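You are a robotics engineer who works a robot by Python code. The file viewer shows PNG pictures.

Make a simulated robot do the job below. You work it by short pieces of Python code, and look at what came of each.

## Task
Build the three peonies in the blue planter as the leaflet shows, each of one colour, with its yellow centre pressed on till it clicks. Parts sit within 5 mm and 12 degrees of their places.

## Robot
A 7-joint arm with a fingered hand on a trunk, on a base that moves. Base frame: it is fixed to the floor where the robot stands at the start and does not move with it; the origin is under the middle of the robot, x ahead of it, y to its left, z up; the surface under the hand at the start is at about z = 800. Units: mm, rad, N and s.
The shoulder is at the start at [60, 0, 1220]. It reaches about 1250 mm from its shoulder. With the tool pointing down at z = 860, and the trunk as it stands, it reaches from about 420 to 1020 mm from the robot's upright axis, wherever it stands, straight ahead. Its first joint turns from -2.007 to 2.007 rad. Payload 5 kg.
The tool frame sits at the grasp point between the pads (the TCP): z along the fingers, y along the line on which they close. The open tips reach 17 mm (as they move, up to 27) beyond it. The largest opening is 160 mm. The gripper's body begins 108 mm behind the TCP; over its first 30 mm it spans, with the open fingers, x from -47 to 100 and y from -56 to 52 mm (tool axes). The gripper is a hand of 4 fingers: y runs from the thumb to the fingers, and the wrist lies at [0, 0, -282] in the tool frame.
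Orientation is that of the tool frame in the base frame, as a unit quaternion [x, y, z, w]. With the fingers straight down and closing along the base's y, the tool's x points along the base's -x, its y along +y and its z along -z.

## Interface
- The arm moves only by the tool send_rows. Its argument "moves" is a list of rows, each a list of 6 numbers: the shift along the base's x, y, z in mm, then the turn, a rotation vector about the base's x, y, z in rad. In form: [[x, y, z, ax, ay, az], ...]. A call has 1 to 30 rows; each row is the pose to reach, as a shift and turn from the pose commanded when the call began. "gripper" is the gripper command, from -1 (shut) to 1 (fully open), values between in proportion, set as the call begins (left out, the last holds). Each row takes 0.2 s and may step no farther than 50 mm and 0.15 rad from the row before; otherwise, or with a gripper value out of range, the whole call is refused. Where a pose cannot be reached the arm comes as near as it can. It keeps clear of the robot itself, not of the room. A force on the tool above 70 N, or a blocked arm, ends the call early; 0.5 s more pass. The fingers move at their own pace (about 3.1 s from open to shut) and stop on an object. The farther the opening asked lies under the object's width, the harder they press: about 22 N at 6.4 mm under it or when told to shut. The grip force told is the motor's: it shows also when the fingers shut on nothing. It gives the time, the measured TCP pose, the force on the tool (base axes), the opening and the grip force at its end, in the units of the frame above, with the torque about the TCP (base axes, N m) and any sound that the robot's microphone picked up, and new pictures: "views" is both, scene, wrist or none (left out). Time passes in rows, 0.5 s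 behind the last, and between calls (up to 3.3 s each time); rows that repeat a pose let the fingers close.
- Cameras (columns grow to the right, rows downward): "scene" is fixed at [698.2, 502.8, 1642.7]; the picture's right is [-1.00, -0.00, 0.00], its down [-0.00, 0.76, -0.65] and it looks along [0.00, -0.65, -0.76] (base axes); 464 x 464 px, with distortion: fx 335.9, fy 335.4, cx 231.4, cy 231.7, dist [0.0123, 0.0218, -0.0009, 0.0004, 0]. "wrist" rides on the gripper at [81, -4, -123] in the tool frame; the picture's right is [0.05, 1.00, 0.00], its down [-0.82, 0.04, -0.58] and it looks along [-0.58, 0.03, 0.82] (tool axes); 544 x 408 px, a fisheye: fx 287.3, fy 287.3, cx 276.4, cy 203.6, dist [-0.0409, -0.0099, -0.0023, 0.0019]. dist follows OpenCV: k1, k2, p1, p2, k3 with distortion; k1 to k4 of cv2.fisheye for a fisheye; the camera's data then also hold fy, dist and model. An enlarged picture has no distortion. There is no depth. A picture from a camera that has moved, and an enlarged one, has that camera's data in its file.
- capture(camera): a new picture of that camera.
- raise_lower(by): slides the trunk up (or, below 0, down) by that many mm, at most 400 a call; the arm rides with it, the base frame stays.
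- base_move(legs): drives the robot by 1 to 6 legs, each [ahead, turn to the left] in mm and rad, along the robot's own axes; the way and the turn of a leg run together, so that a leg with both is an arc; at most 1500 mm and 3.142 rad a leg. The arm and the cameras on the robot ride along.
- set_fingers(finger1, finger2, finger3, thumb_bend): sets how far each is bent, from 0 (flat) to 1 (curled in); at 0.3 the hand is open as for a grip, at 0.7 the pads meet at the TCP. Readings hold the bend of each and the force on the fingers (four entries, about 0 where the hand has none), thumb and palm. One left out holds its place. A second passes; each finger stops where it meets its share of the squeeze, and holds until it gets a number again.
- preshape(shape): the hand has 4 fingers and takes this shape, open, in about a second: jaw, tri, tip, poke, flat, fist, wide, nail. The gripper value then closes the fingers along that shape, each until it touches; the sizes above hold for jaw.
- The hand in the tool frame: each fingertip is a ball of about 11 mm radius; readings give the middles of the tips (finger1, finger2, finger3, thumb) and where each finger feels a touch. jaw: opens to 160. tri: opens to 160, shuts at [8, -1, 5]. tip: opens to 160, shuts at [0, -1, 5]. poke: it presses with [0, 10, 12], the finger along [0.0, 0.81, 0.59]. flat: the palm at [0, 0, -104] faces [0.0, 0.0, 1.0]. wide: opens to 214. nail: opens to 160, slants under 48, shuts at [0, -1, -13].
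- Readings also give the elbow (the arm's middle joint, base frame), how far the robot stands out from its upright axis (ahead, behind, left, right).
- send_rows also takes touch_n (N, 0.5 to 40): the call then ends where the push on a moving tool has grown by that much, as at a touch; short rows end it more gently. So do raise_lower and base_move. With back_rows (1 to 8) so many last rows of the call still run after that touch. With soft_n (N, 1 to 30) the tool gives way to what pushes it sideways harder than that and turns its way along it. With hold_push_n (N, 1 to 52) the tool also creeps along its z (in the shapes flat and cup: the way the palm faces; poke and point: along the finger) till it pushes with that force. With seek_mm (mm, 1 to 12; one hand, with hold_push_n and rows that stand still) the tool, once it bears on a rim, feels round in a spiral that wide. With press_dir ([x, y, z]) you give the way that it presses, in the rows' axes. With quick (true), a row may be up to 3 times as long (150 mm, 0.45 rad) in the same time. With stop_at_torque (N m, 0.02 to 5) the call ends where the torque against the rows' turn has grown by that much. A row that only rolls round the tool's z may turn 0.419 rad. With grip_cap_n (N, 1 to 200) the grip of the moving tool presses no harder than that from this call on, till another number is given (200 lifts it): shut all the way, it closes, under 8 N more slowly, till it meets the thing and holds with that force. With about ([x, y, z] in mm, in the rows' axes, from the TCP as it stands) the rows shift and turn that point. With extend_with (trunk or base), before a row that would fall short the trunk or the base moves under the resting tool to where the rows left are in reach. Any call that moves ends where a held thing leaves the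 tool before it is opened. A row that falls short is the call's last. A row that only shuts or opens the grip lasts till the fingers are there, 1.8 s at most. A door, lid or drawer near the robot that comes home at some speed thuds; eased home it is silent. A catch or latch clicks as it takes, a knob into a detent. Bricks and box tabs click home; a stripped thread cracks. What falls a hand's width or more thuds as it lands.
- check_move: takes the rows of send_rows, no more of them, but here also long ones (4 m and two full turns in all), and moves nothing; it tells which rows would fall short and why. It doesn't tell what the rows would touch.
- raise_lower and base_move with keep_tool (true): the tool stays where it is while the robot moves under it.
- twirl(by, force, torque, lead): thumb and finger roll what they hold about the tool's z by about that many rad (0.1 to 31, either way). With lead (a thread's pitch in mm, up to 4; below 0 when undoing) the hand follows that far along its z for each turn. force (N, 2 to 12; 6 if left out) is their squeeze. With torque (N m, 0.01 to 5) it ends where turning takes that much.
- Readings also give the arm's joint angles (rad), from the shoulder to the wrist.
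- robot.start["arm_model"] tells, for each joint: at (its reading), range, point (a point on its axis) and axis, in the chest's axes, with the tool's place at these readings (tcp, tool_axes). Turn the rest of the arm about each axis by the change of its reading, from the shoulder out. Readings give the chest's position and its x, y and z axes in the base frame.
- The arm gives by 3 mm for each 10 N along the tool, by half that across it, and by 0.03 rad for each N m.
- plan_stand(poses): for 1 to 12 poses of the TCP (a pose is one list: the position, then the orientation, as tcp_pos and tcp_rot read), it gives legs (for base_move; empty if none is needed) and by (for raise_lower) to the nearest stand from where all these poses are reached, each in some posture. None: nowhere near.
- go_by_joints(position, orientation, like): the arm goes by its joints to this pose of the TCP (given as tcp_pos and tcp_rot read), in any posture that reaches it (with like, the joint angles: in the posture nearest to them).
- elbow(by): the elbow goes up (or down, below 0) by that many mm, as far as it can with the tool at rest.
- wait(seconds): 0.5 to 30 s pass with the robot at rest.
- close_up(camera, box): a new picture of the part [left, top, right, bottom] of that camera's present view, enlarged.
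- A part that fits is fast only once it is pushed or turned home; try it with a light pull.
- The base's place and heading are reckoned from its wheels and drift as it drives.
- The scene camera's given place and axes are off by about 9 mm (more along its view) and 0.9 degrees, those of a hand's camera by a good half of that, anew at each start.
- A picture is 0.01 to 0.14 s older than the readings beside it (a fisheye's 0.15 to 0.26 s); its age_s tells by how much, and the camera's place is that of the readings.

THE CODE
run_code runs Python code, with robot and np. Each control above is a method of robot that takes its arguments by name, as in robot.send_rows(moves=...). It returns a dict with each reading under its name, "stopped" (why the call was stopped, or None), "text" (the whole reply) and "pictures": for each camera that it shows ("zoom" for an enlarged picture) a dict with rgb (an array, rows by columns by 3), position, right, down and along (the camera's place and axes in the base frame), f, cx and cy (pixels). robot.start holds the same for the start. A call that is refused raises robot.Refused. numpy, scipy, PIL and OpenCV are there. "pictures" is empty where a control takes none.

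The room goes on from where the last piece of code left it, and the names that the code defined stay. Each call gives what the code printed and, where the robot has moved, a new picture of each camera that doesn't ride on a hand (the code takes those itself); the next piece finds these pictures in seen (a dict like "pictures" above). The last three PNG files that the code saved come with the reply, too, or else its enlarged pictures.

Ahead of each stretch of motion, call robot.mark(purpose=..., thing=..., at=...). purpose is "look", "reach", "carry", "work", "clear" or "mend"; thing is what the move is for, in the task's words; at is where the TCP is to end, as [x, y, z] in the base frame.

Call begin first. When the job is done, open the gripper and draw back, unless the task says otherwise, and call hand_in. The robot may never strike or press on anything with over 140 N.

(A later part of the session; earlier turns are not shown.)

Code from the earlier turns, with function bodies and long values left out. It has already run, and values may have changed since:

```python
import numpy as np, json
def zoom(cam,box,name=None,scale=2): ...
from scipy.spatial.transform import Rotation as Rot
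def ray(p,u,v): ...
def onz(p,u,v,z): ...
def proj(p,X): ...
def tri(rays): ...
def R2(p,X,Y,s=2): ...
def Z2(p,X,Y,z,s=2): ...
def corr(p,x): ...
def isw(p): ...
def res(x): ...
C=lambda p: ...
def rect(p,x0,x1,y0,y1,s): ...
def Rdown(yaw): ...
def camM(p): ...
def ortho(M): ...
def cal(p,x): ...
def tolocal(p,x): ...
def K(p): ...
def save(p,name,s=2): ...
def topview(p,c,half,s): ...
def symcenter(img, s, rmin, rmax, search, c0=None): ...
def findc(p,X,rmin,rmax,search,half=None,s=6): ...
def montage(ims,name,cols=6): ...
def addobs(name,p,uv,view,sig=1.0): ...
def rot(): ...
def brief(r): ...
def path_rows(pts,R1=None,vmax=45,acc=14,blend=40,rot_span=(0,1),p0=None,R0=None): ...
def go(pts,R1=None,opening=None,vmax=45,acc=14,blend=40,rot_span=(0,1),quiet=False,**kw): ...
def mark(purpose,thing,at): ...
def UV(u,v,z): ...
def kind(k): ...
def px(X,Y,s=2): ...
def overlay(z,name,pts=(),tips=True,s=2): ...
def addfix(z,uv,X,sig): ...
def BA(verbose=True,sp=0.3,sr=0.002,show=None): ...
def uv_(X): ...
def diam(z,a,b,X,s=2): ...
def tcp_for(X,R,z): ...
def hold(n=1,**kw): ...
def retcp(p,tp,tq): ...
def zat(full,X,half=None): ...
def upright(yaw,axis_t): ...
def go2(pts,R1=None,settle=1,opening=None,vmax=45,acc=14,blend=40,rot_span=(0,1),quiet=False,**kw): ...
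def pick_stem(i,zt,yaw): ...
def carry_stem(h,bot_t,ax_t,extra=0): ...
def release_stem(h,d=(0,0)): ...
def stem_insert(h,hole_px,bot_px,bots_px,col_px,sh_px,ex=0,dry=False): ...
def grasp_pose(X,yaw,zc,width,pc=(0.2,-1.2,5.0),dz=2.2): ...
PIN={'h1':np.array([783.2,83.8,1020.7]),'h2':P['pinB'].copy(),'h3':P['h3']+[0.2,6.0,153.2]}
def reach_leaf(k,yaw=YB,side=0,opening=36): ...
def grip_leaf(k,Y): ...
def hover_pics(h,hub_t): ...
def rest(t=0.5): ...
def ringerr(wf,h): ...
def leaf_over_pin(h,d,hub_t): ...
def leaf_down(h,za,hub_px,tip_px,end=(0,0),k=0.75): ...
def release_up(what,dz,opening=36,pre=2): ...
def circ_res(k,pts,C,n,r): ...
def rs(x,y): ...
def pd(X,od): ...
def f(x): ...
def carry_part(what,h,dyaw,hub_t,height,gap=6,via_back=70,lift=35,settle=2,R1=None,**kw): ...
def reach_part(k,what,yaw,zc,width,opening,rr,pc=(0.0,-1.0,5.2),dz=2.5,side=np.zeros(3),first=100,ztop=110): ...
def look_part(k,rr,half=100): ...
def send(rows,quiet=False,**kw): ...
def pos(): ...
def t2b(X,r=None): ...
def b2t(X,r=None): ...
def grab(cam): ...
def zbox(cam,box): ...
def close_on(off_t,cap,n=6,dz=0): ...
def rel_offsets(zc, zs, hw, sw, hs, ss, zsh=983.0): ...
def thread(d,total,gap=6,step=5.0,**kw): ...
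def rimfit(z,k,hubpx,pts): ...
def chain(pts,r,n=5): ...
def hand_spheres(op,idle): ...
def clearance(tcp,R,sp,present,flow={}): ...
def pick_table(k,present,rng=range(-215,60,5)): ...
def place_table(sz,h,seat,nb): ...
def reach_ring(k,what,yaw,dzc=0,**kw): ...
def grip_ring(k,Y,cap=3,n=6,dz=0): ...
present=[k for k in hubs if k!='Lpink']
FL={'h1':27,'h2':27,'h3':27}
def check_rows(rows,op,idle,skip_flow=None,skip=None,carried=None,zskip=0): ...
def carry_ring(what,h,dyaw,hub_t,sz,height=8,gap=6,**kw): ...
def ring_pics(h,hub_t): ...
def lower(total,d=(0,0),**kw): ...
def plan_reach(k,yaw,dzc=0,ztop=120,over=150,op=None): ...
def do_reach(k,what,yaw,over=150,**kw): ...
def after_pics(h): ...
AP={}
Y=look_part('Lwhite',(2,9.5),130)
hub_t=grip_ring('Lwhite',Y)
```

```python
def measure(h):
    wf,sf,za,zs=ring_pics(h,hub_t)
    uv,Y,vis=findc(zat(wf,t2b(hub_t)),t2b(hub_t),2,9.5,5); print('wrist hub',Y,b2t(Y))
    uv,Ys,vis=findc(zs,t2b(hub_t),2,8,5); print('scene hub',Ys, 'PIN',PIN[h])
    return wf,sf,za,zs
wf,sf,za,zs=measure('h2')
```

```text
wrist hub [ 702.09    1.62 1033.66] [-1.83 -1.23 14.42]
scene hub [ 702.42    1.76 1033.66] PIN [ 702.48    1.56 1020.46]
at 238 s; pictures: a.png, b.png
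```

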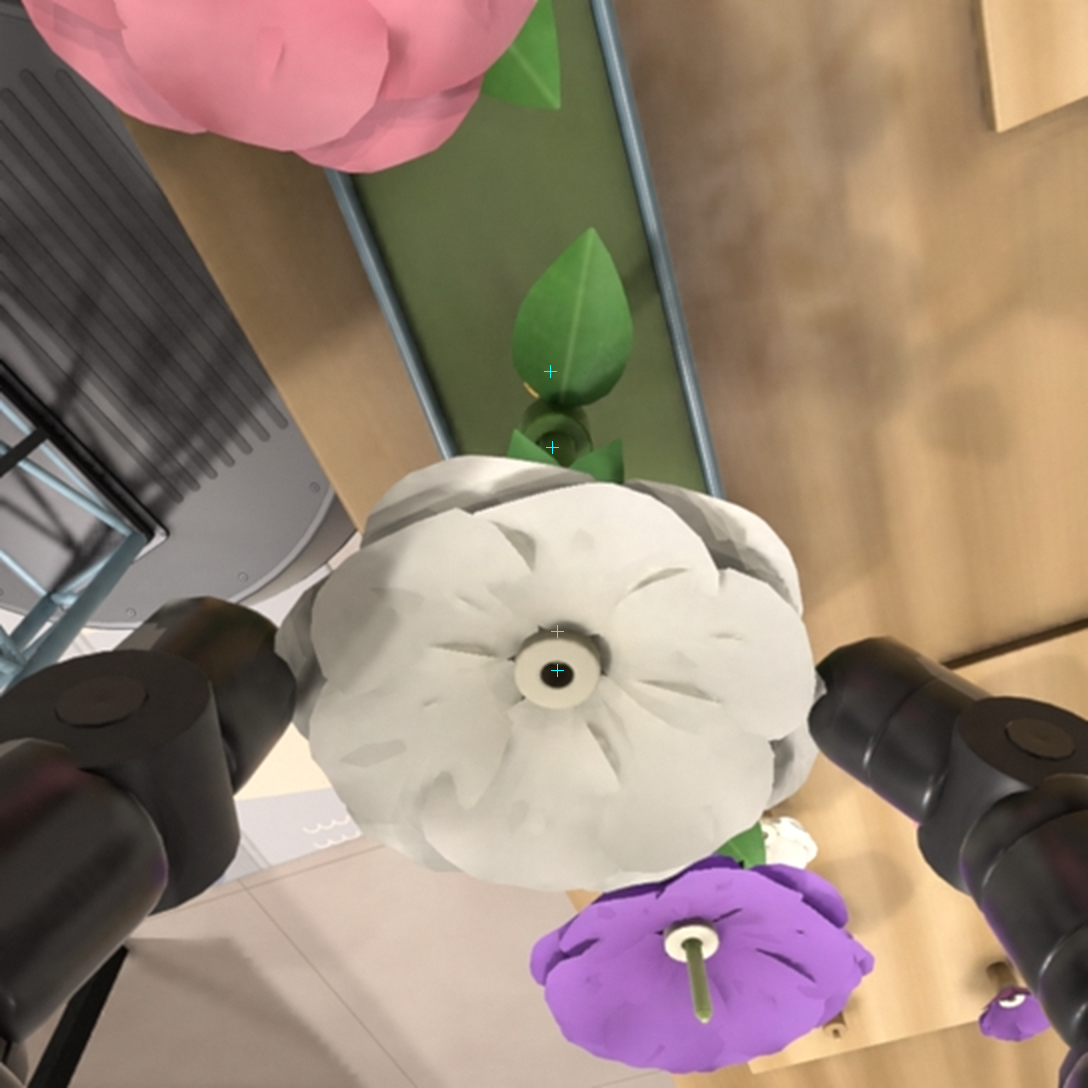

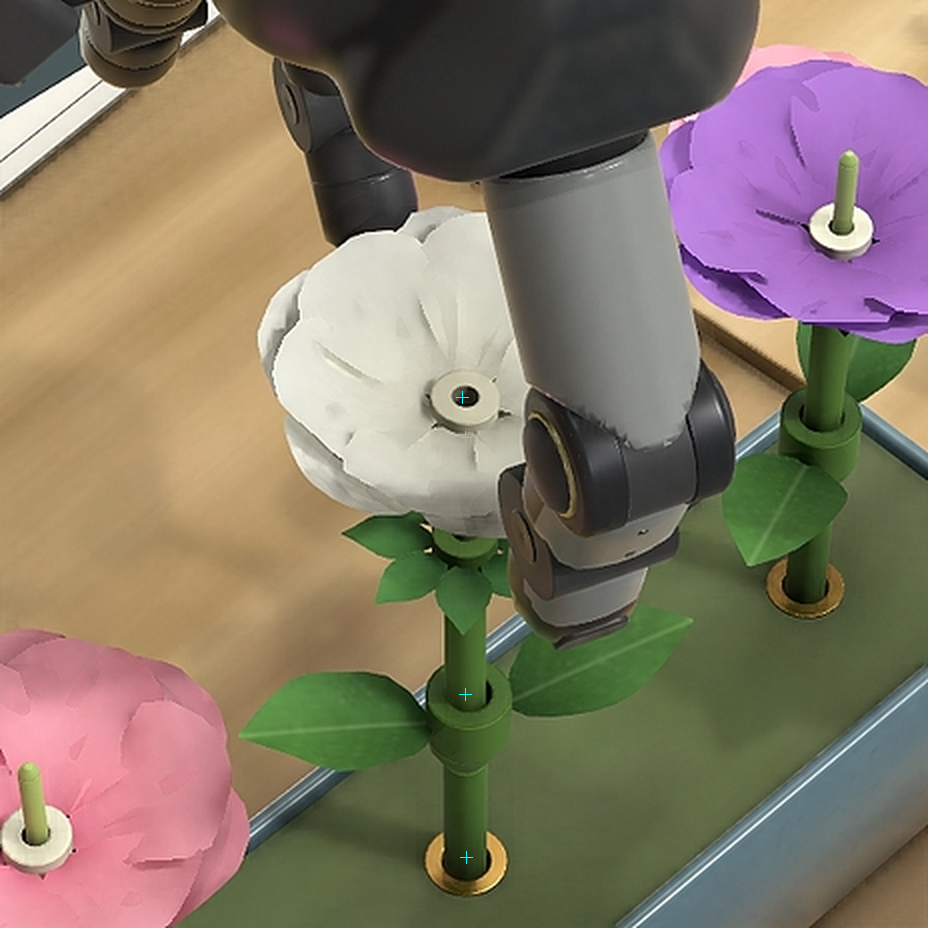

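```python
tot=t2b(hub_t)[2]-999.0
mark('carry','large white petal ring',pos()+[-0.2,-0.3,-tot])
r=thread((-0.2,-0.3),tot)
print(r['contact_force'],r['finger forces'])
wf,sf,za,zs=ring_pics('h2',hub_t)
```

```text
clock:240.8 | tcp_pos:[703.8, 0.9, 1012.9] | tcp_rot:[0.977, 0.214, 0.005, 0.014] | contact_force:[-0.2, 0.4, -0.8] | wrist_torque:[-0.02, 0.0, 0.01] | gripper_width:78.0 | gripper_force:3.8 | finger forces:[0.0, 3.3, 0.1, 0.1, 3.6, 0.0] | fingertips:[[29.9, 106.6, -1.5], [-0.1, 47.8, 6.0], [-30.2, 107.0, -1.0], [0.0, -53.5, 5.1]]
   >> None ['touch: [-, [1.8, 39.5, 3.0], -, [-2.5, -42.2, 3.5]]', "joints allow a turn about the tool's z of: [3.84, -4.538]"]
   est [ 703.82    1.23 1013.29]
[-0.2, 0.4, -0.8] [0.0, 3.3, 0.1, 0.1, 3.6, 0.0]
at 241 s; pictures: scene, a.png, b.png
```

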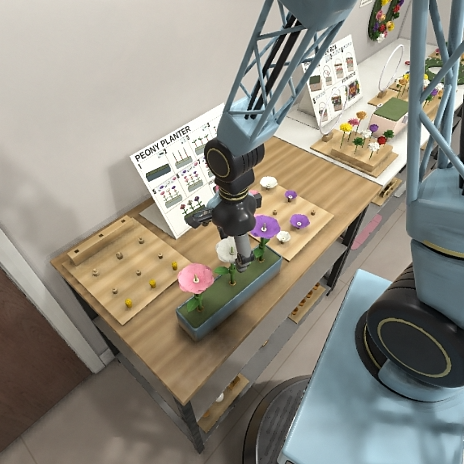

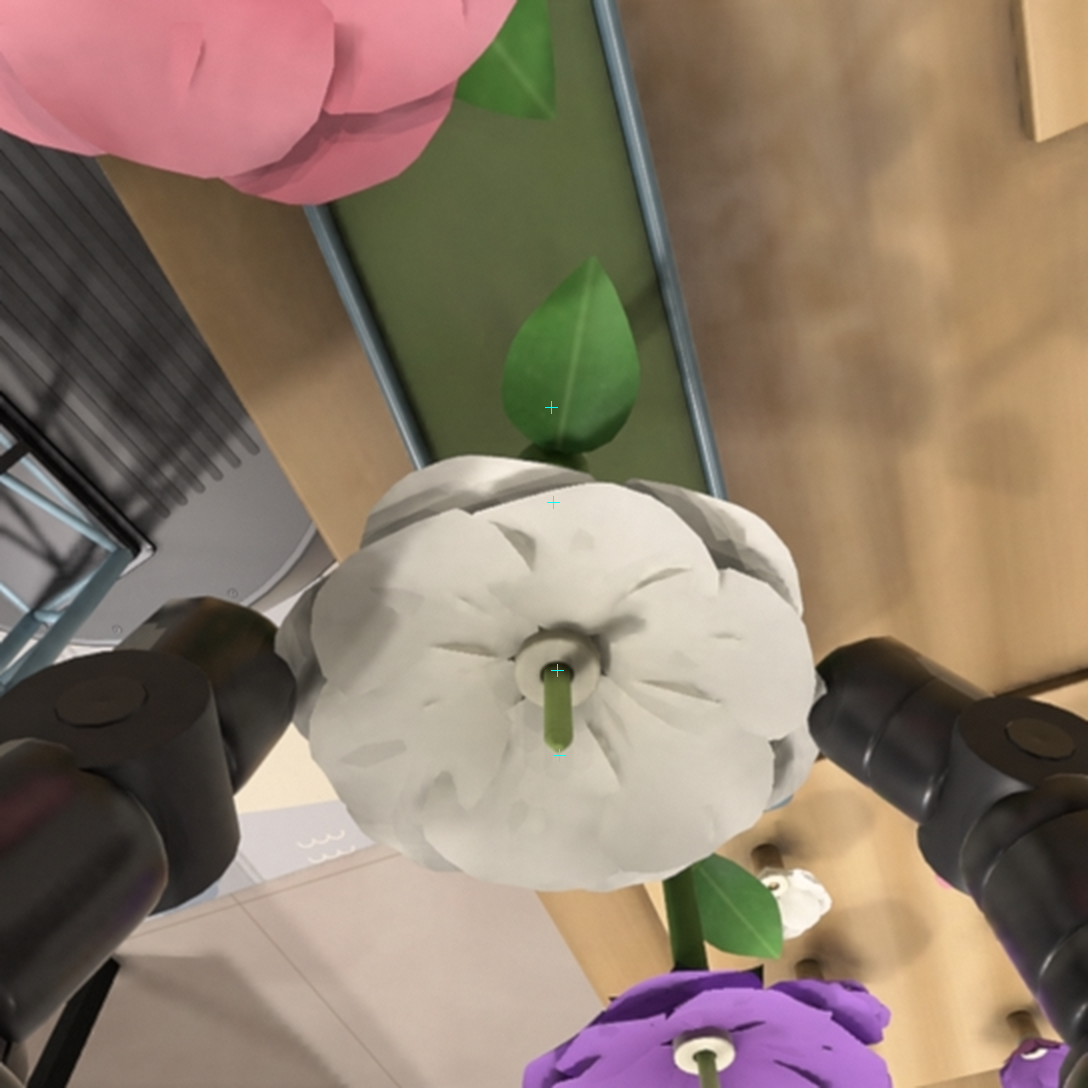

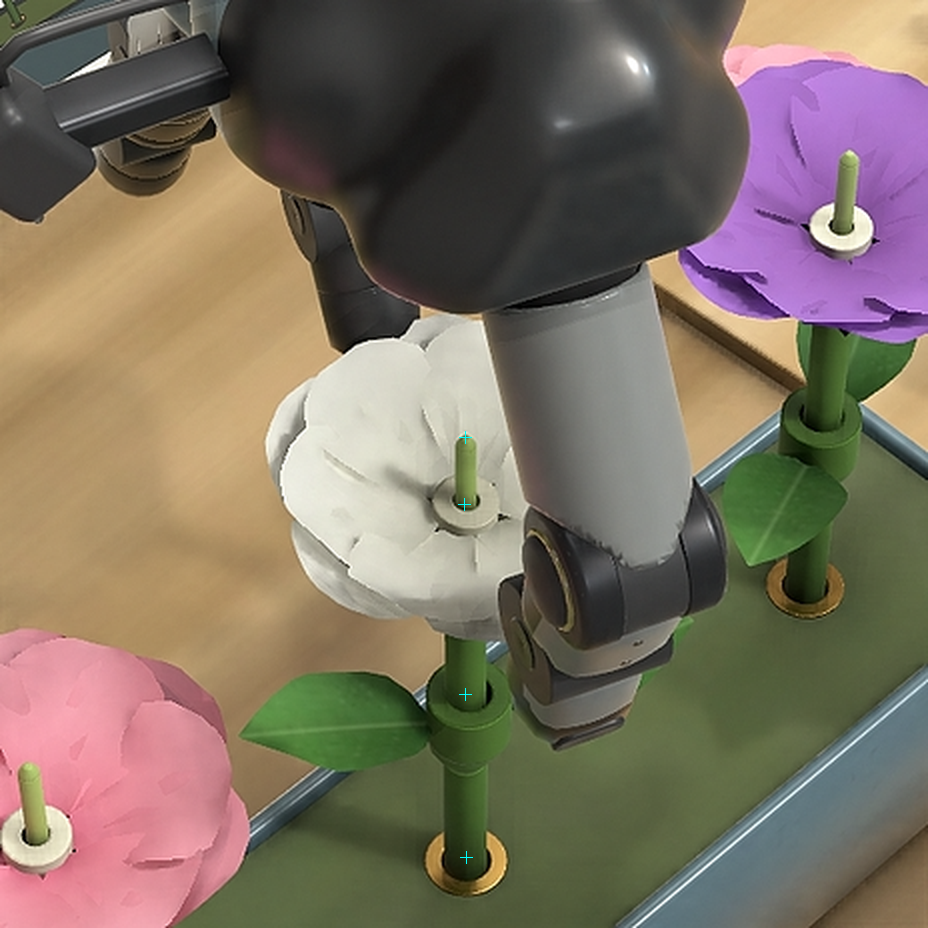

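```python
r=release_up('large white petal ring',58,opening=98)
FL['h2']=43
AP['Lwhite']=after_pics('h2')
r=do_reach('Mpink','middle pink petal ring',-110,over=170,dzc=1.0)
```

```text
clock:243.7 | tcp_pos:[703.3, -0.2, 1070.9] | tcp_rot:[0.977, 0.214, 0.006, 0.014] | contact_force:[0.6, -1.3, 0.3] | wrist_torque:[0.01, 0.0, 0.01] | gripper_width:97.2 | gripper_force:0.1 | finger forces:[0.1, 0.0, 0.0, 0.0, 0.0, 0.1] | fingertips:[[29.9, 124.0, -14.9], [0.5, 59.5, 5.6], [-30.7, 125.0, -15.1], [0.3, -61.2, 4.1]]
   >> None ["joints allow a turn about the tool's z of: [2.793, -4.538]"]
   est [ 703.66    0.8  1071.17]
16 rows, clearance (np.float64(14.7), 'flh3', 5)
clock:247.2 | tcp_pos:[618.3, -259.2, 848.1] | tcp_rot:[0.819, 0.573, 0.006, 0.012] | contact_force:[0.6, -0.3, 0.1] | wrist_torque:[0.03, -0.04, -0.02] | gripper_width:77.8 | gripper_force:0.1 | finger forces:[0.0, 0.1, 0.0, 0.1, 0.0, 0.1] | fingertips:[[29.9, 123.4, -13.8], [0.2, 48.1, 6.2], [-30.3, 122.9, -12.6], [0.4, -51.5, 3.9]]
   >> None ['mean force: [0.18, 0.14, -0.3]', "joints allow a turn about the tool's z of: [4.887, -3.142]"]
   est [ 618.22 -259.64  848.5 ]
at 247 s; pictures: scene, b.png, c.png
```

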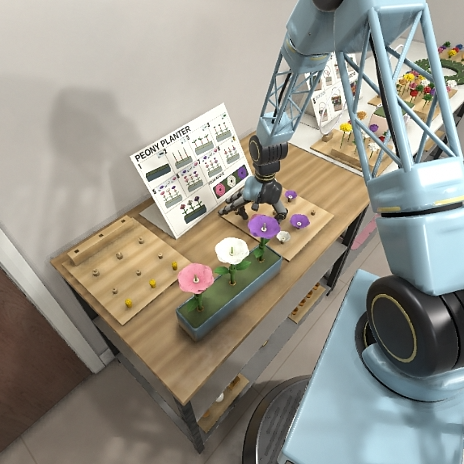

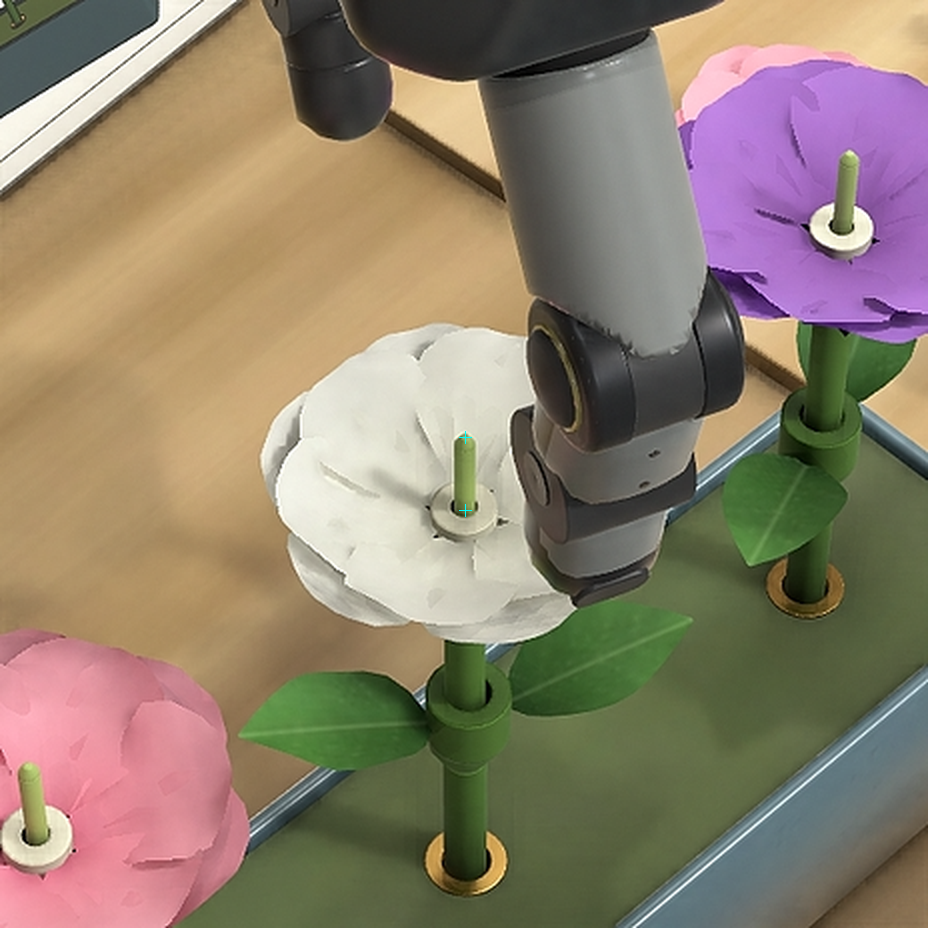

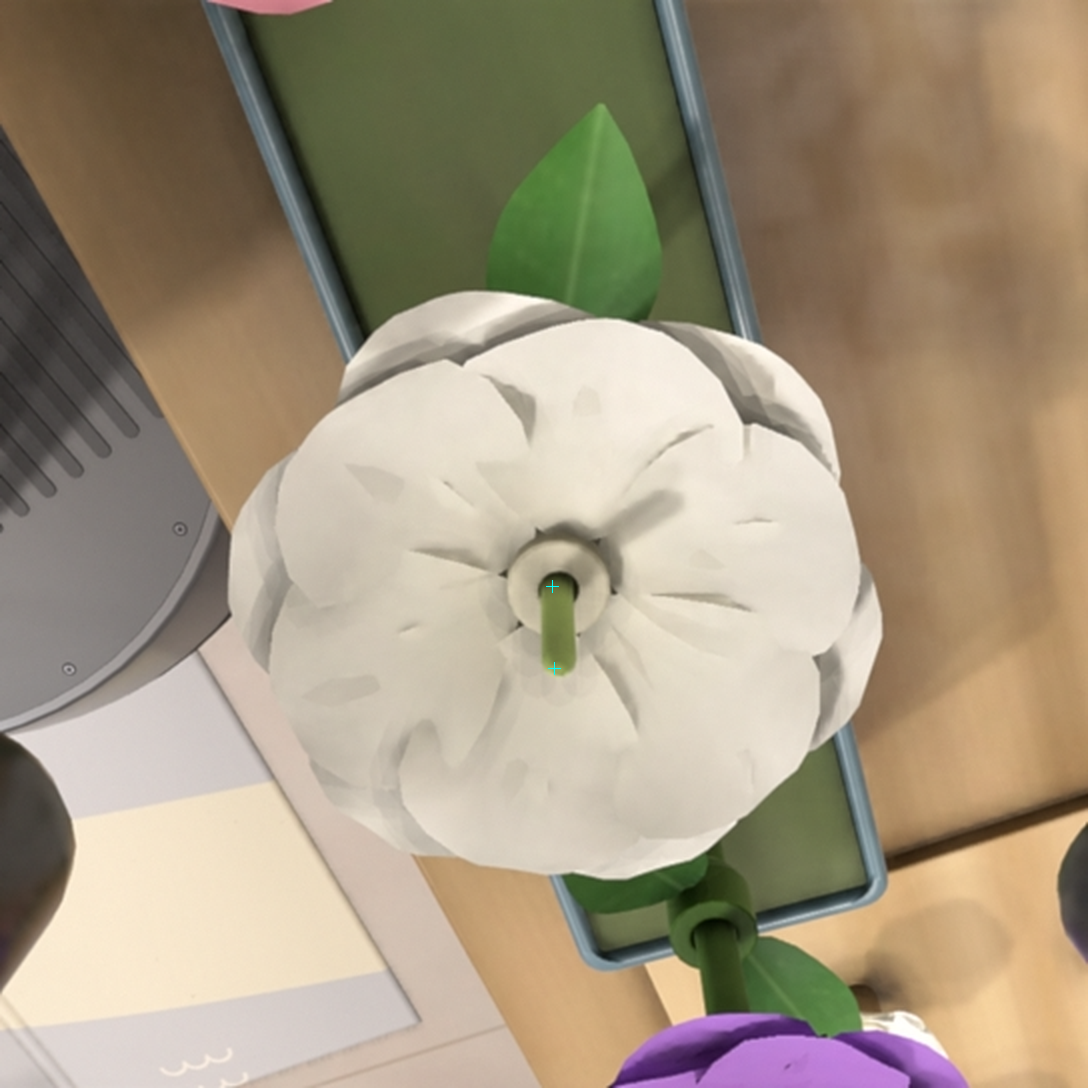

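```python
Y=look_part('Mpink',(2,9.5),110)
```

```text
seen-model [ 0.97 -0.99  0.  ] in tool [-0.71 -0.08 19.86]
at 247 s; pictures: a.png
```

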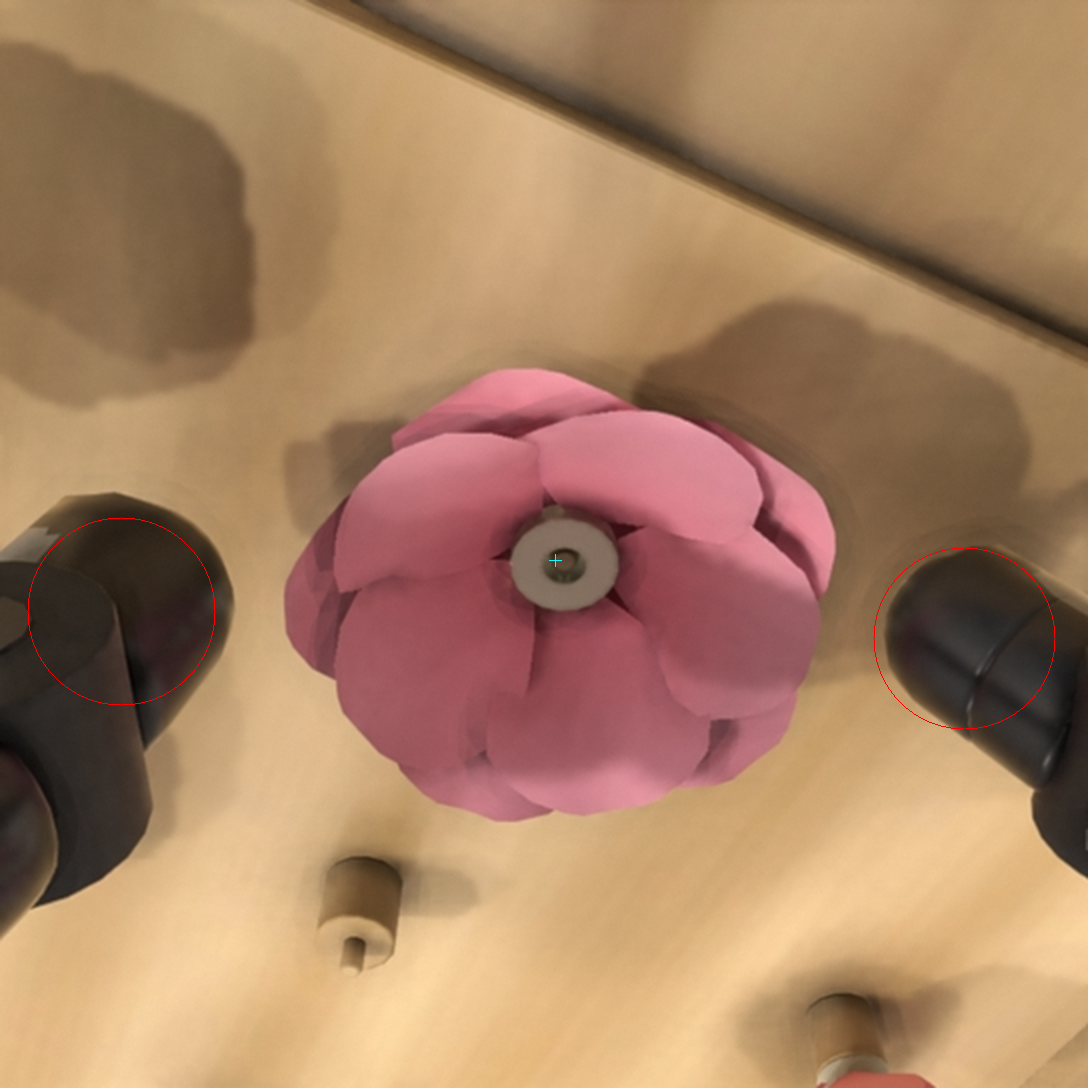

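```python
hub_t=grip_ring('Mpink',Y)
```

```text
clock:249.4 | tcp_pos:[617.9, -260.3, 847.3] | tcp_rot:[0.819, 0.573, 0.006, 0.012] | contact_force:[0.9, 0.2, 0.2] | wrist_torque:[-0.04, -0.02, 0.01] | gripper_width:59.4 | gripper_force:3.3 | finger forces:[0.0, 2.8, 0.0, 0.0, 2.8, 0.0] | fingertips:[[31.2, 115.5, -6.6], [0.5, 40.1, 6.2], [-29.0, 110.7, -3.1], [0.0, -43.4, 3.2]]
   >> None ['mean force: [0.21, 0.18, 0.14]', 'touch: [-, [0.0, 30.9, 7.2], -, [-0.7, -31.3, 3.6]]', "joints allow a turn about the tool's z of: [4.887, -3.142]"]
   est [ 618.33 -260.36  848.14]
hub in tool [-0.23 -0.89 19.48] moved [-0.5   0.01  0.  ]
at 249 s; pictures: scene, a.png
```

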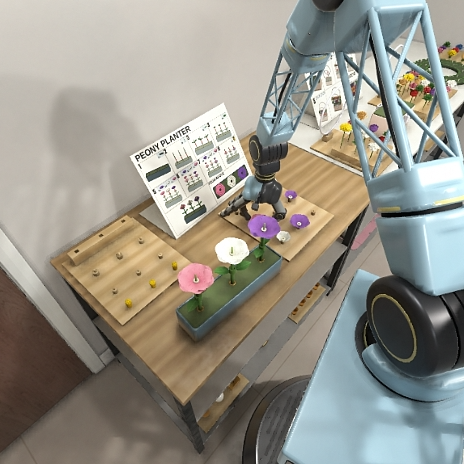

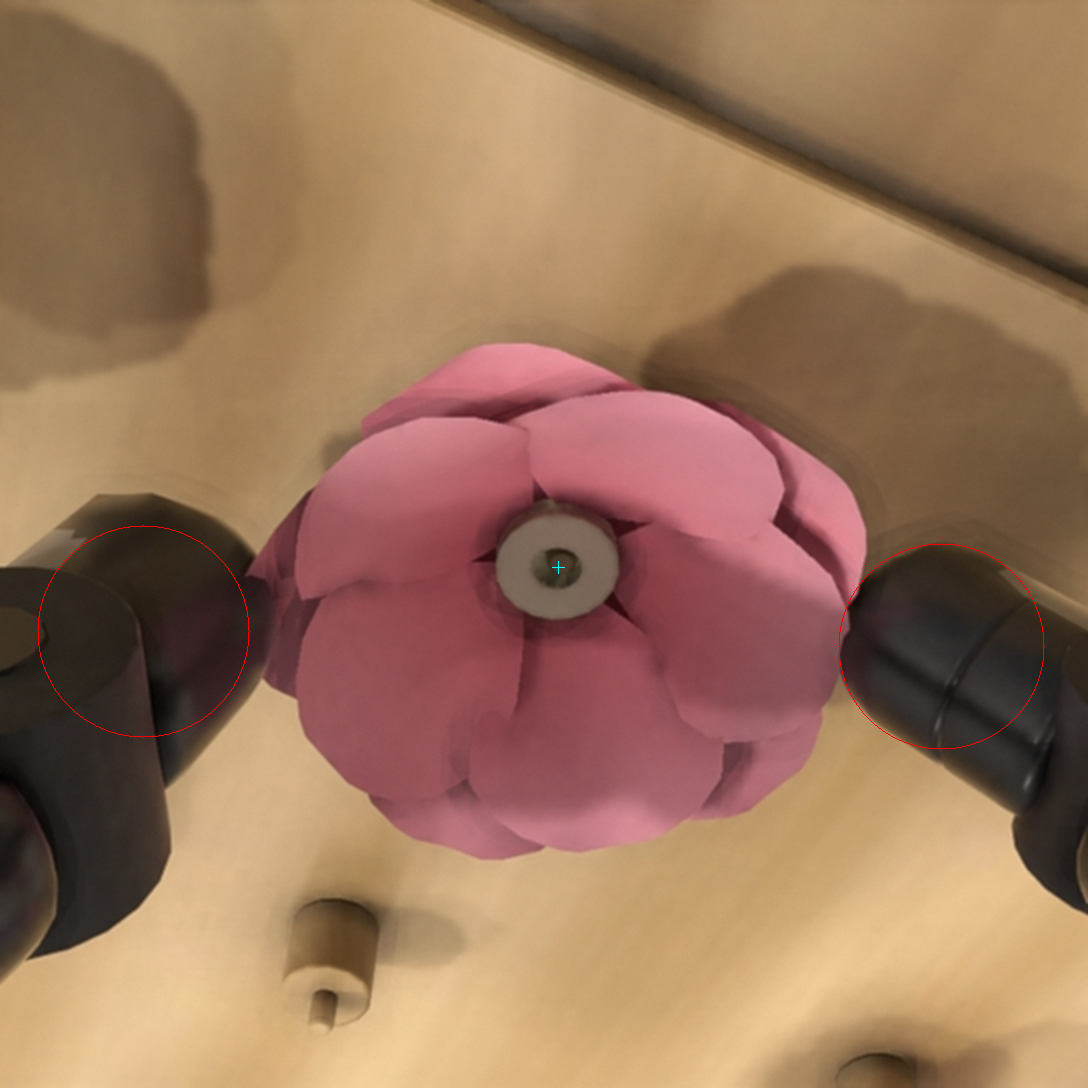

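```python
zs_,za_=AP['Lwhite']
print(Z2(K(zs_),29,765,1020.3),Z2(K(zs_),464,435,1020.3),Z2(K(zs_),849,153,1020.3))
PIN['h1']=np.array([783.6,83.8,1020.6])
present.remove('Mpink')
r=carry_ring('middle pink petal ring','h1',-4,hub_t,'M',height=7,gap=6,grip_cap_n=4)
```

```text
[ 783.76   83.41 1020.3 ] [ 702.68    0.89 1020.3 ] [ 620.8   -79.58 1020.3 ]
22 rows, clearance (np.float64(21.3), 'flh1', 17)
clock:253.9 | tcp_pos:[783.4, 84.8, 1055.0] | tcp_rot:[0.839, 0.544, 0.009, 0.012] | contact_force:[0.1, 0.5, 0.6] | wrist_torque:[0.0, -0.01, 0.01] | gripper_width:58.7 | gripper_force:3.8 | finger forces:[0.1, 3.5, 0.0, 0.0, 3.6, 0.0] | fingertips:[[30.5, 114.0, -4.7], [-0.6, 38.6, 6.7], [-30.0, 114.2, -6.3], [0.0, -43.4, 3.2]]
   >> None ['mean force: [0.28, -0.27, -0.36]', 'touch: [-, [-0.8, 31.2, 7.2], -, [0.1, -32.3, 5.3]]', "joints allow a turn about the tool's z of: [4.189, -4.014]"]
   est [ 783.87   84.19 1053.67]
at 254 s; pictures: scene
```

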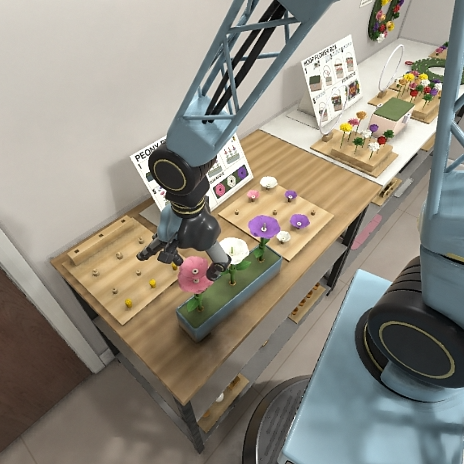

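```python
wf,sf,za,zs=measure('h1')
```

```text
wrist hub [ 783.51   84.14 1034.17] [-0.23 -0.89 19.48]
scene hub [ 783.37   84.28 1034.17] PIN [ 783.6   83.8 1020.6]
at 254 s; pictures: a.png, b.png
```

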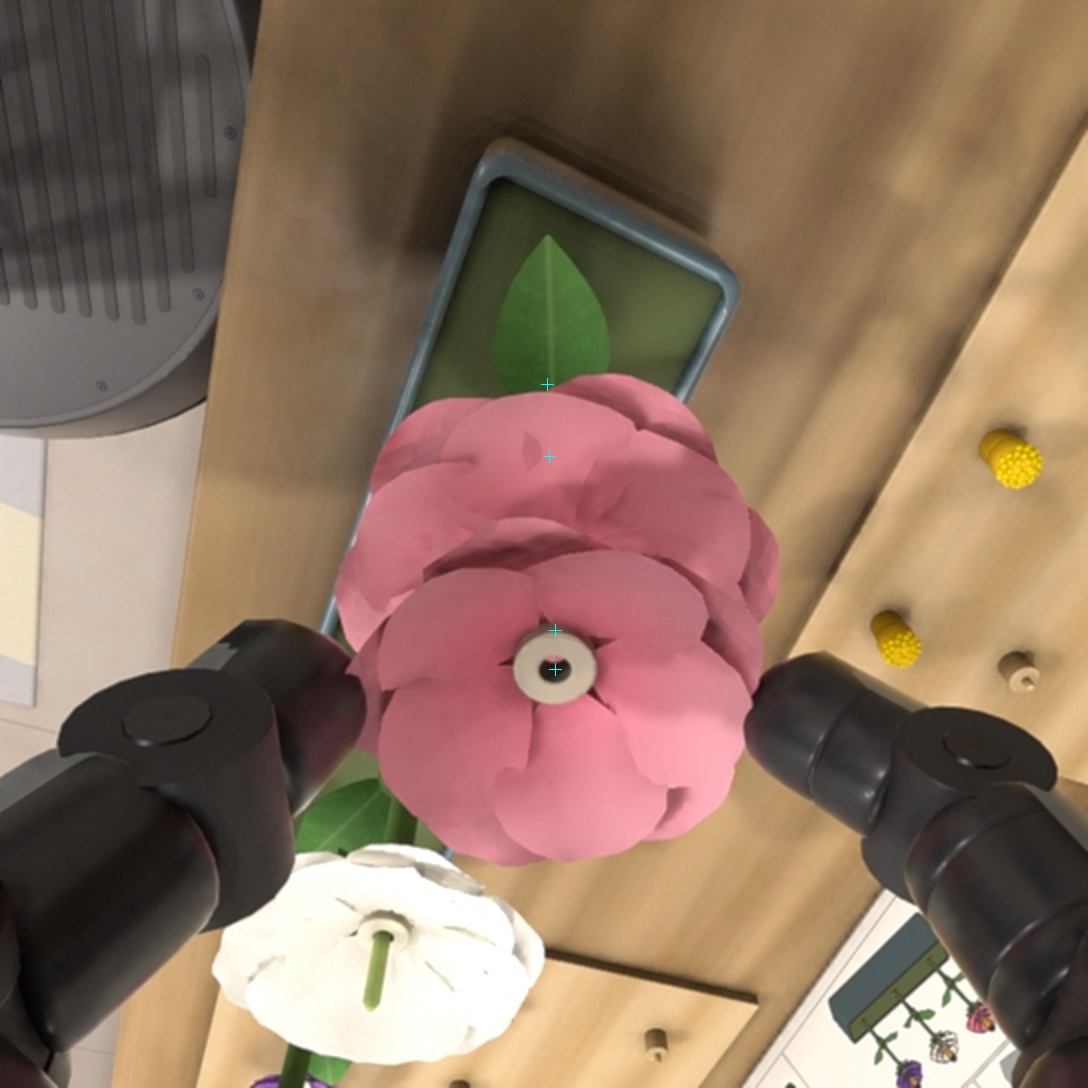

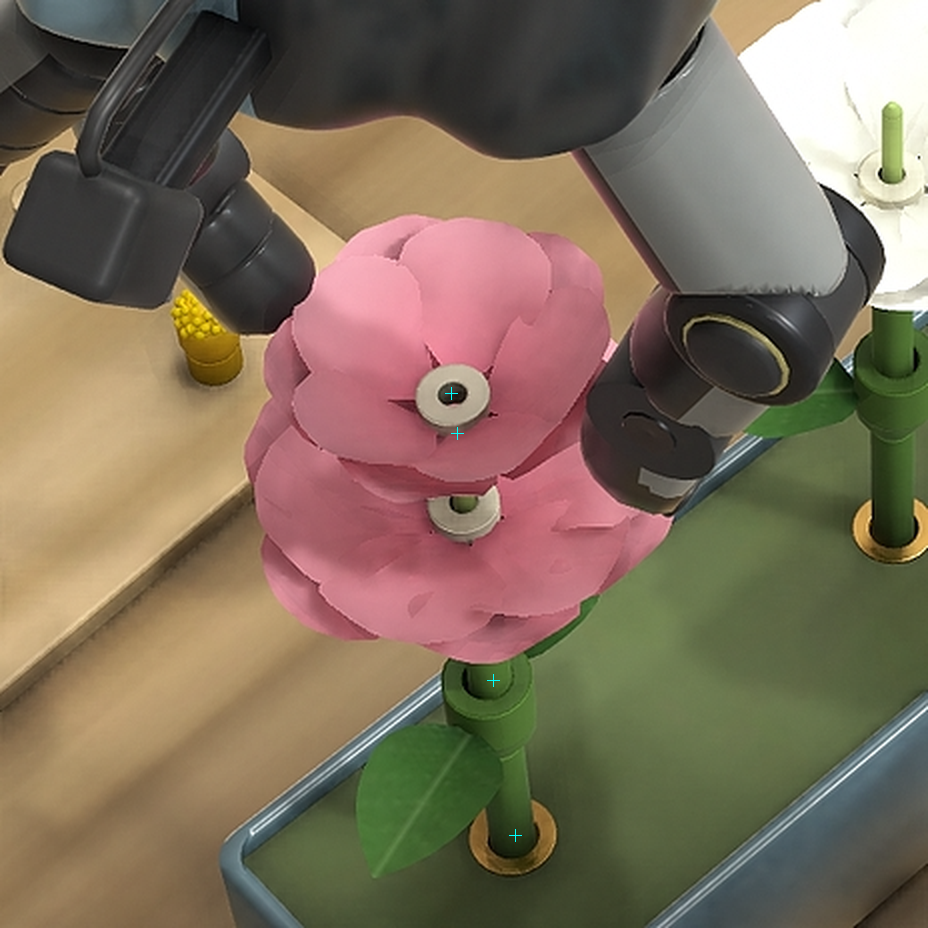

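```python
tot=t2b(hub_t)[2]-1007.0
mark('carry','middle pink petal ring',pos()+[0.3,-0.6,-tot])
r=thread((0.3,-0.6),tot)
print(r['contact_force'],r['finger forces'])
wf,sf,za,zs=ring_pics('h1',hub_t)
```

```text
clock:256.6 | tcp_pos:[784.4, 84.6, 1026.9] | tcp_rot:[0.839, 0.544, 0.009, 0.012] | contact_force:[-0.7, 0.8, 2.2] | wrist_torque:[-0.02, 0.02, 0.04] | gripper_width:58.7 | gripper_force:4.1 | finger forces:[0.0, 4.6, 0.0, 0.1, 4.5, 0.1] | fingertips:[[30.5, 114.0, -4.7], [-0.6, 38.6, 6.7], [-30.0, 114.2, -6.3], [0.0, -43.4, 3.2]]
   >> None ['touch: [-, [1.2, 32.7, 8.8], -, [0.2, -33.6, 7.3]]', "joints allow a turn about the tool's z of: [4.189, -4.014]"]
   est [ 784.24   83.89 1026.62]
[-0.7, 0.8, 2.2] [0.0, 4.6, 0.0, 0.1, 4.5, 0.1]
at 257 s; pictures: scene, a.png, b.png
```

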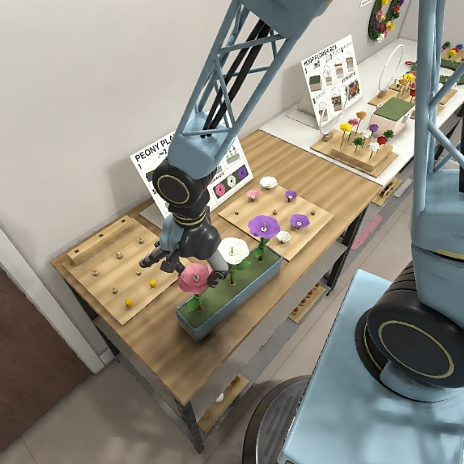

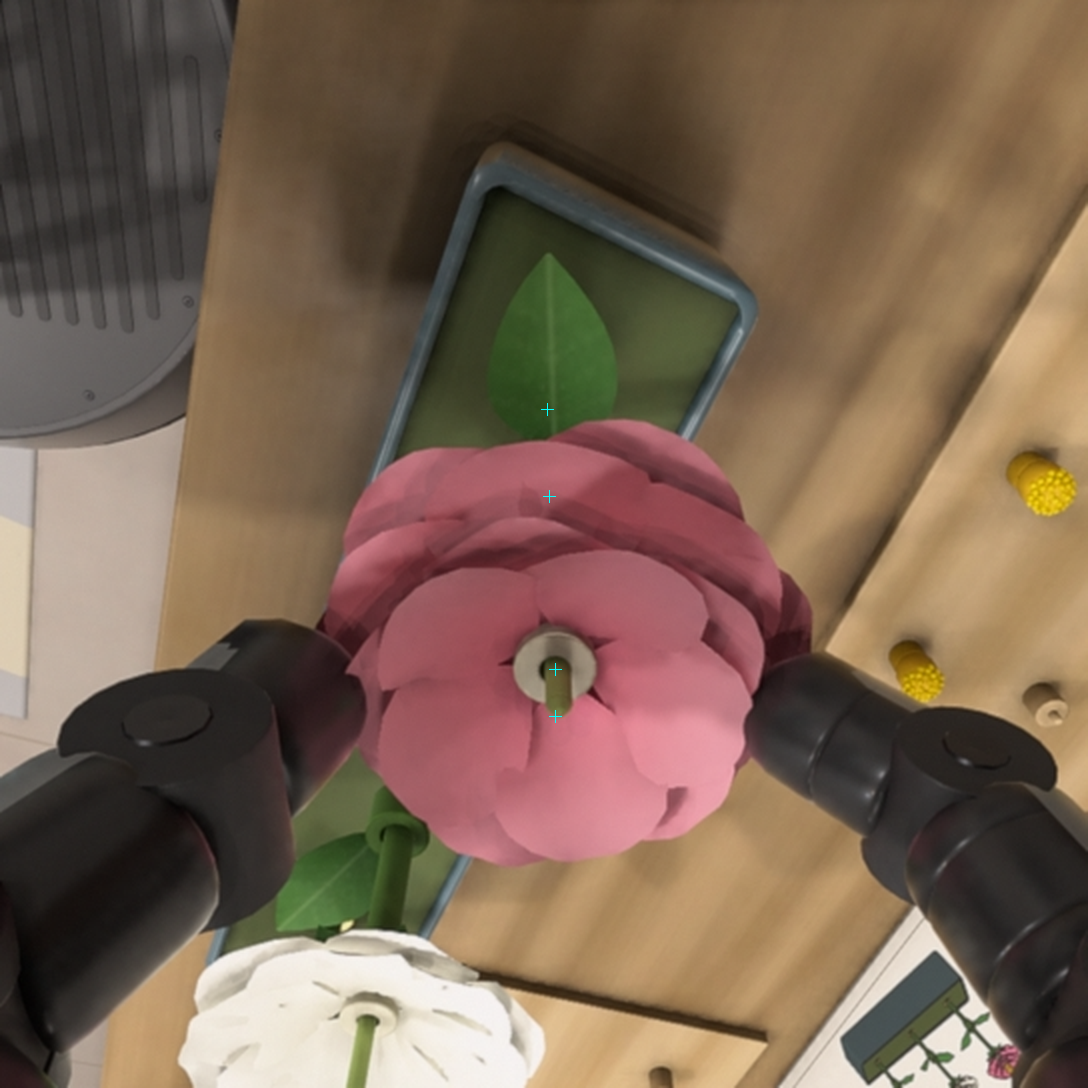

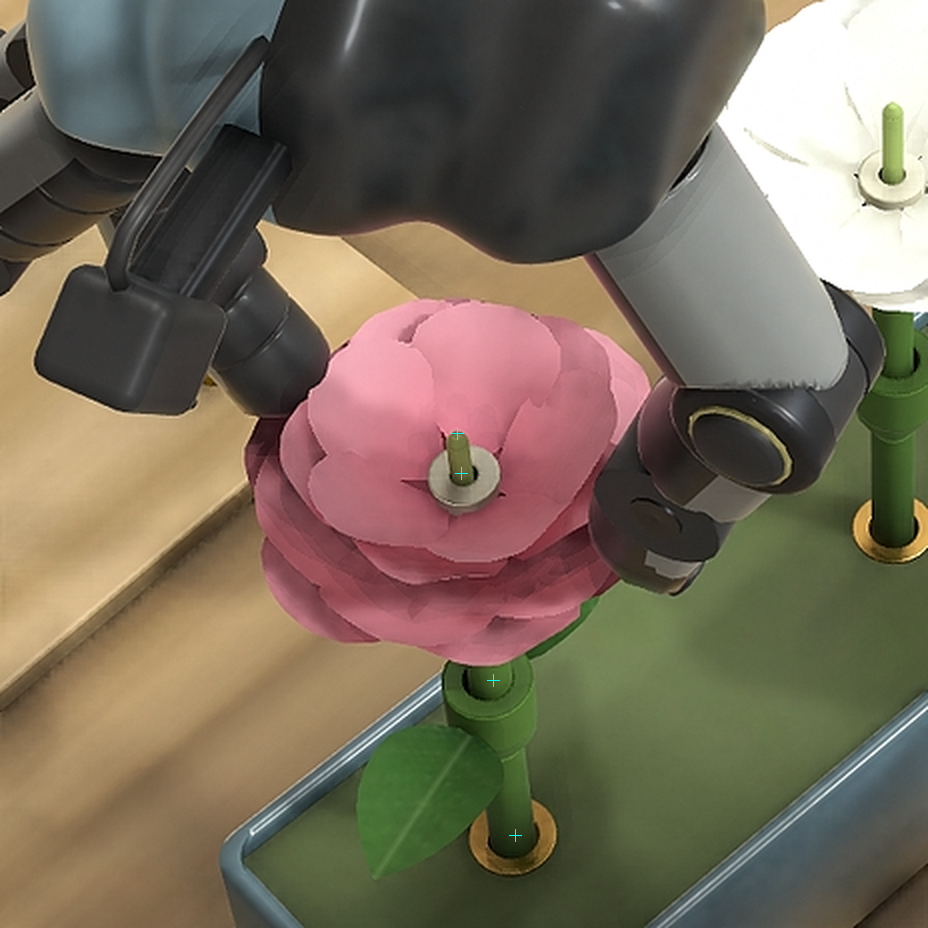

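```python
def release2(what,dz,opening,ease=(1.5,2.5)):
    mark('clear',what,pos()+[0,0,dz])
    rows=[[0,0,e,0,0,0] for e in ease]
    rr=path_rows([pos()+[0,0,dz-ease[-1]]],None,vmax=28,acc=7)
    rows+=[[a[0],a[1],a[2]+ease[-1],0,0,0] for a in rr]
    return send(rows,gripper=opening/80-1)
r=release2('middle pink petal ring',48,78)
AP['Mpink']=after_pics('h1')
rows,g,Rg,op=plan_reach('Mpurple',-110,over=290,dzc=1.0); print(check_rows(rows,op,0,skip='Mpurple'))
```

```text
clock:258.4 | tcp_pos:[783.2, 83.6, 1075.2] | tcp_rot:[0.838, 0.545, 0.009, 0.012] | contact_force:[-0.3, 0.1, -0.3] | wrist_torque:[-0.04, 0.01, -0.01] | gripper_width:77.3 | gripper_force:0.2 | finger forces:[0.0, 0.0, 0.1, 0.1, 0.0, 0.0] | fingertips:[[29.4, 119.7, -11.0], [-0.2, 48.9, 5.6], [-30.7, 122.2, -12.6], [-0.2, -51.1, 3.8]]
   >> None ["joints allow a turn about the tool's z of: [3.142, -4.014]"]
   est [ 783.92   83.81 1074.79]
(np.float64(27.3), 'flh1', 0)
at 258 s; pictures: scene, b.png, c.png
```

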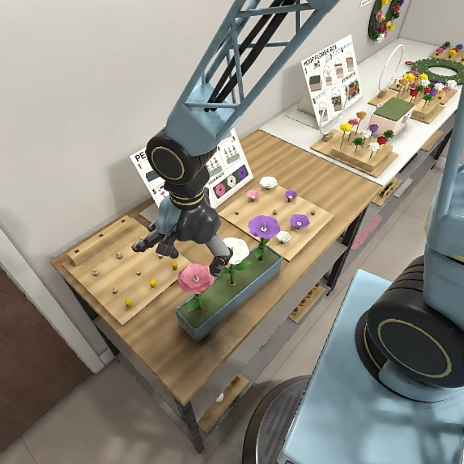

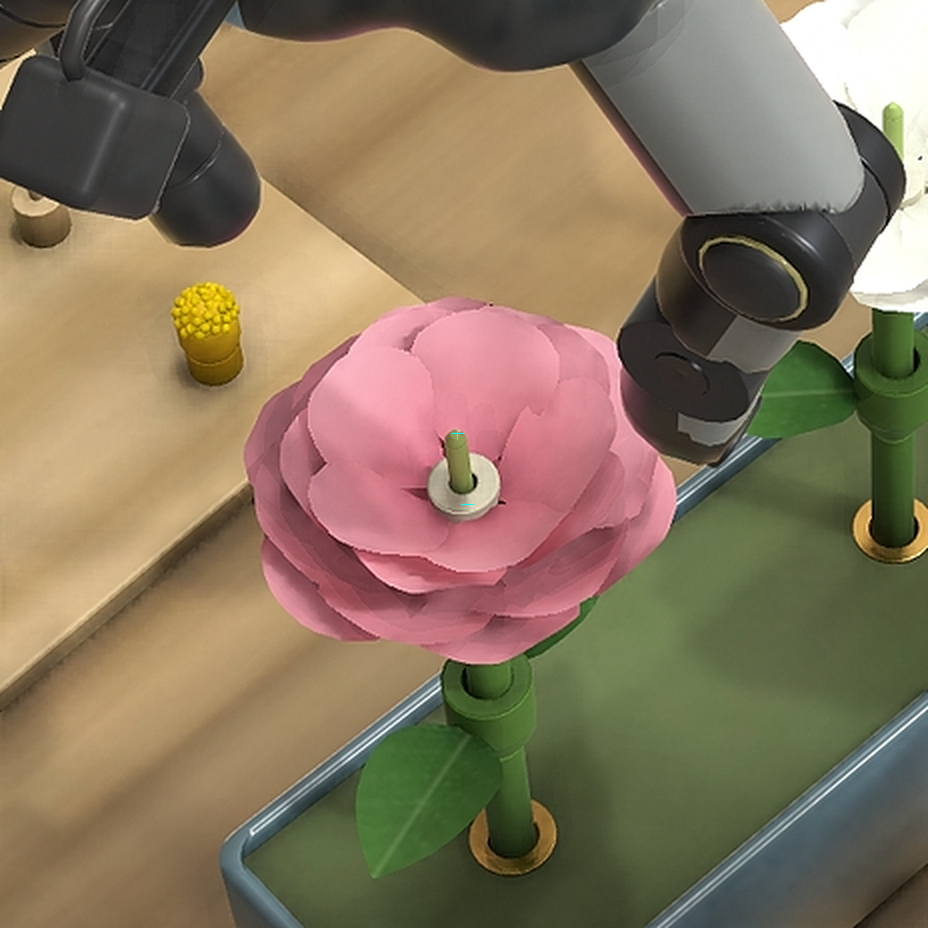

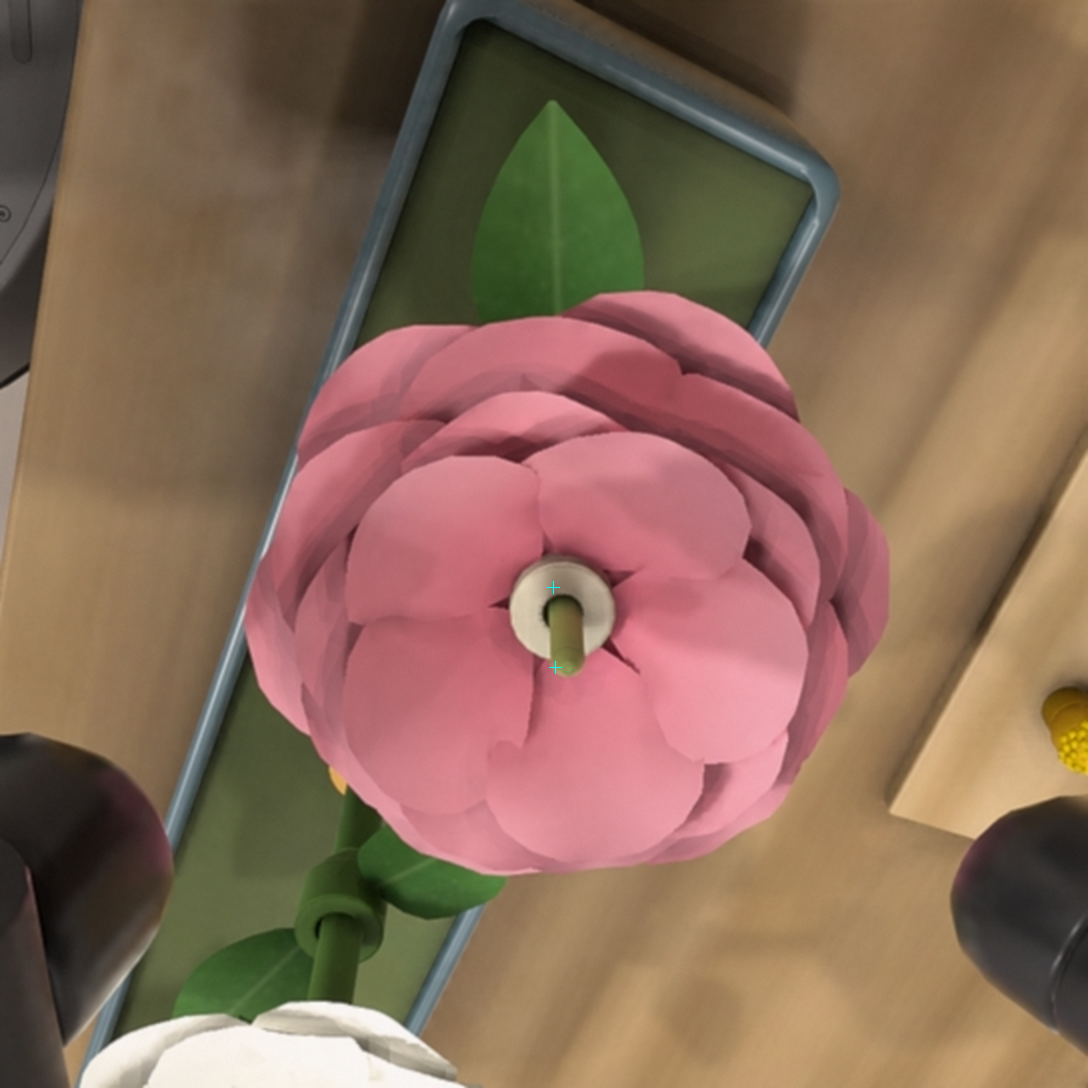

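```python
r=do_reach('Mpurple','middle purple petal ring',-110,over=290,dzc=1.0)
```

```text
20 rows, clearance (np.float64(27.3), 'flh1', 0)
clock:262.5 | tcp_pos:[484.0, -262.3, 848.9] | tcp_rot:[0.818, 0.575, 0.004, 0.013] | contact_force:[-0.1, 0.4, 0.6] | wrist_torque:[-0.03, 0.01, -0.03] | gripper_width:77.3 | gripper_force:0.0 | finger forces:[0.0, 0.1, 0.0, 0.0, 0.1, 0.2] | fingertips:[[30.5, 125.1, -15.0], [-0.2, 48.9, 5.6], [-29.9, 121.8, -12.2], [-0.2, -51.1, 3.8]]
   >> None ['mean force: [0.1, -0.07, -0.16]', "joints allow a turn about the tool's z of: [5.236, -2.967]"]
   est [ 484.21 -261.22  848.74]
at 263 s; pictures: scene
```

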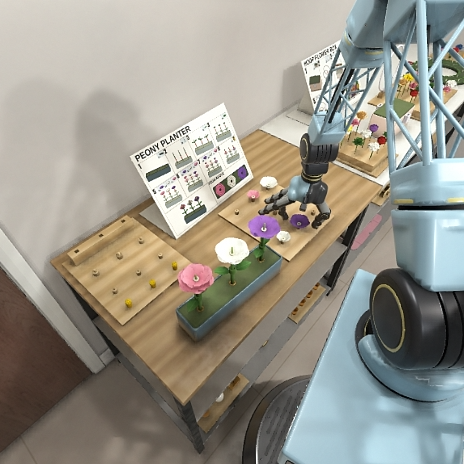

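```python
Y=look_part('Mpurple',(2,9.5),100)
```

```text
seen-model [ 1.03 -1.    0.  ] in tool [ 0.04 -0.13 20.1 ]
at 263 s; pictures: a.png
```

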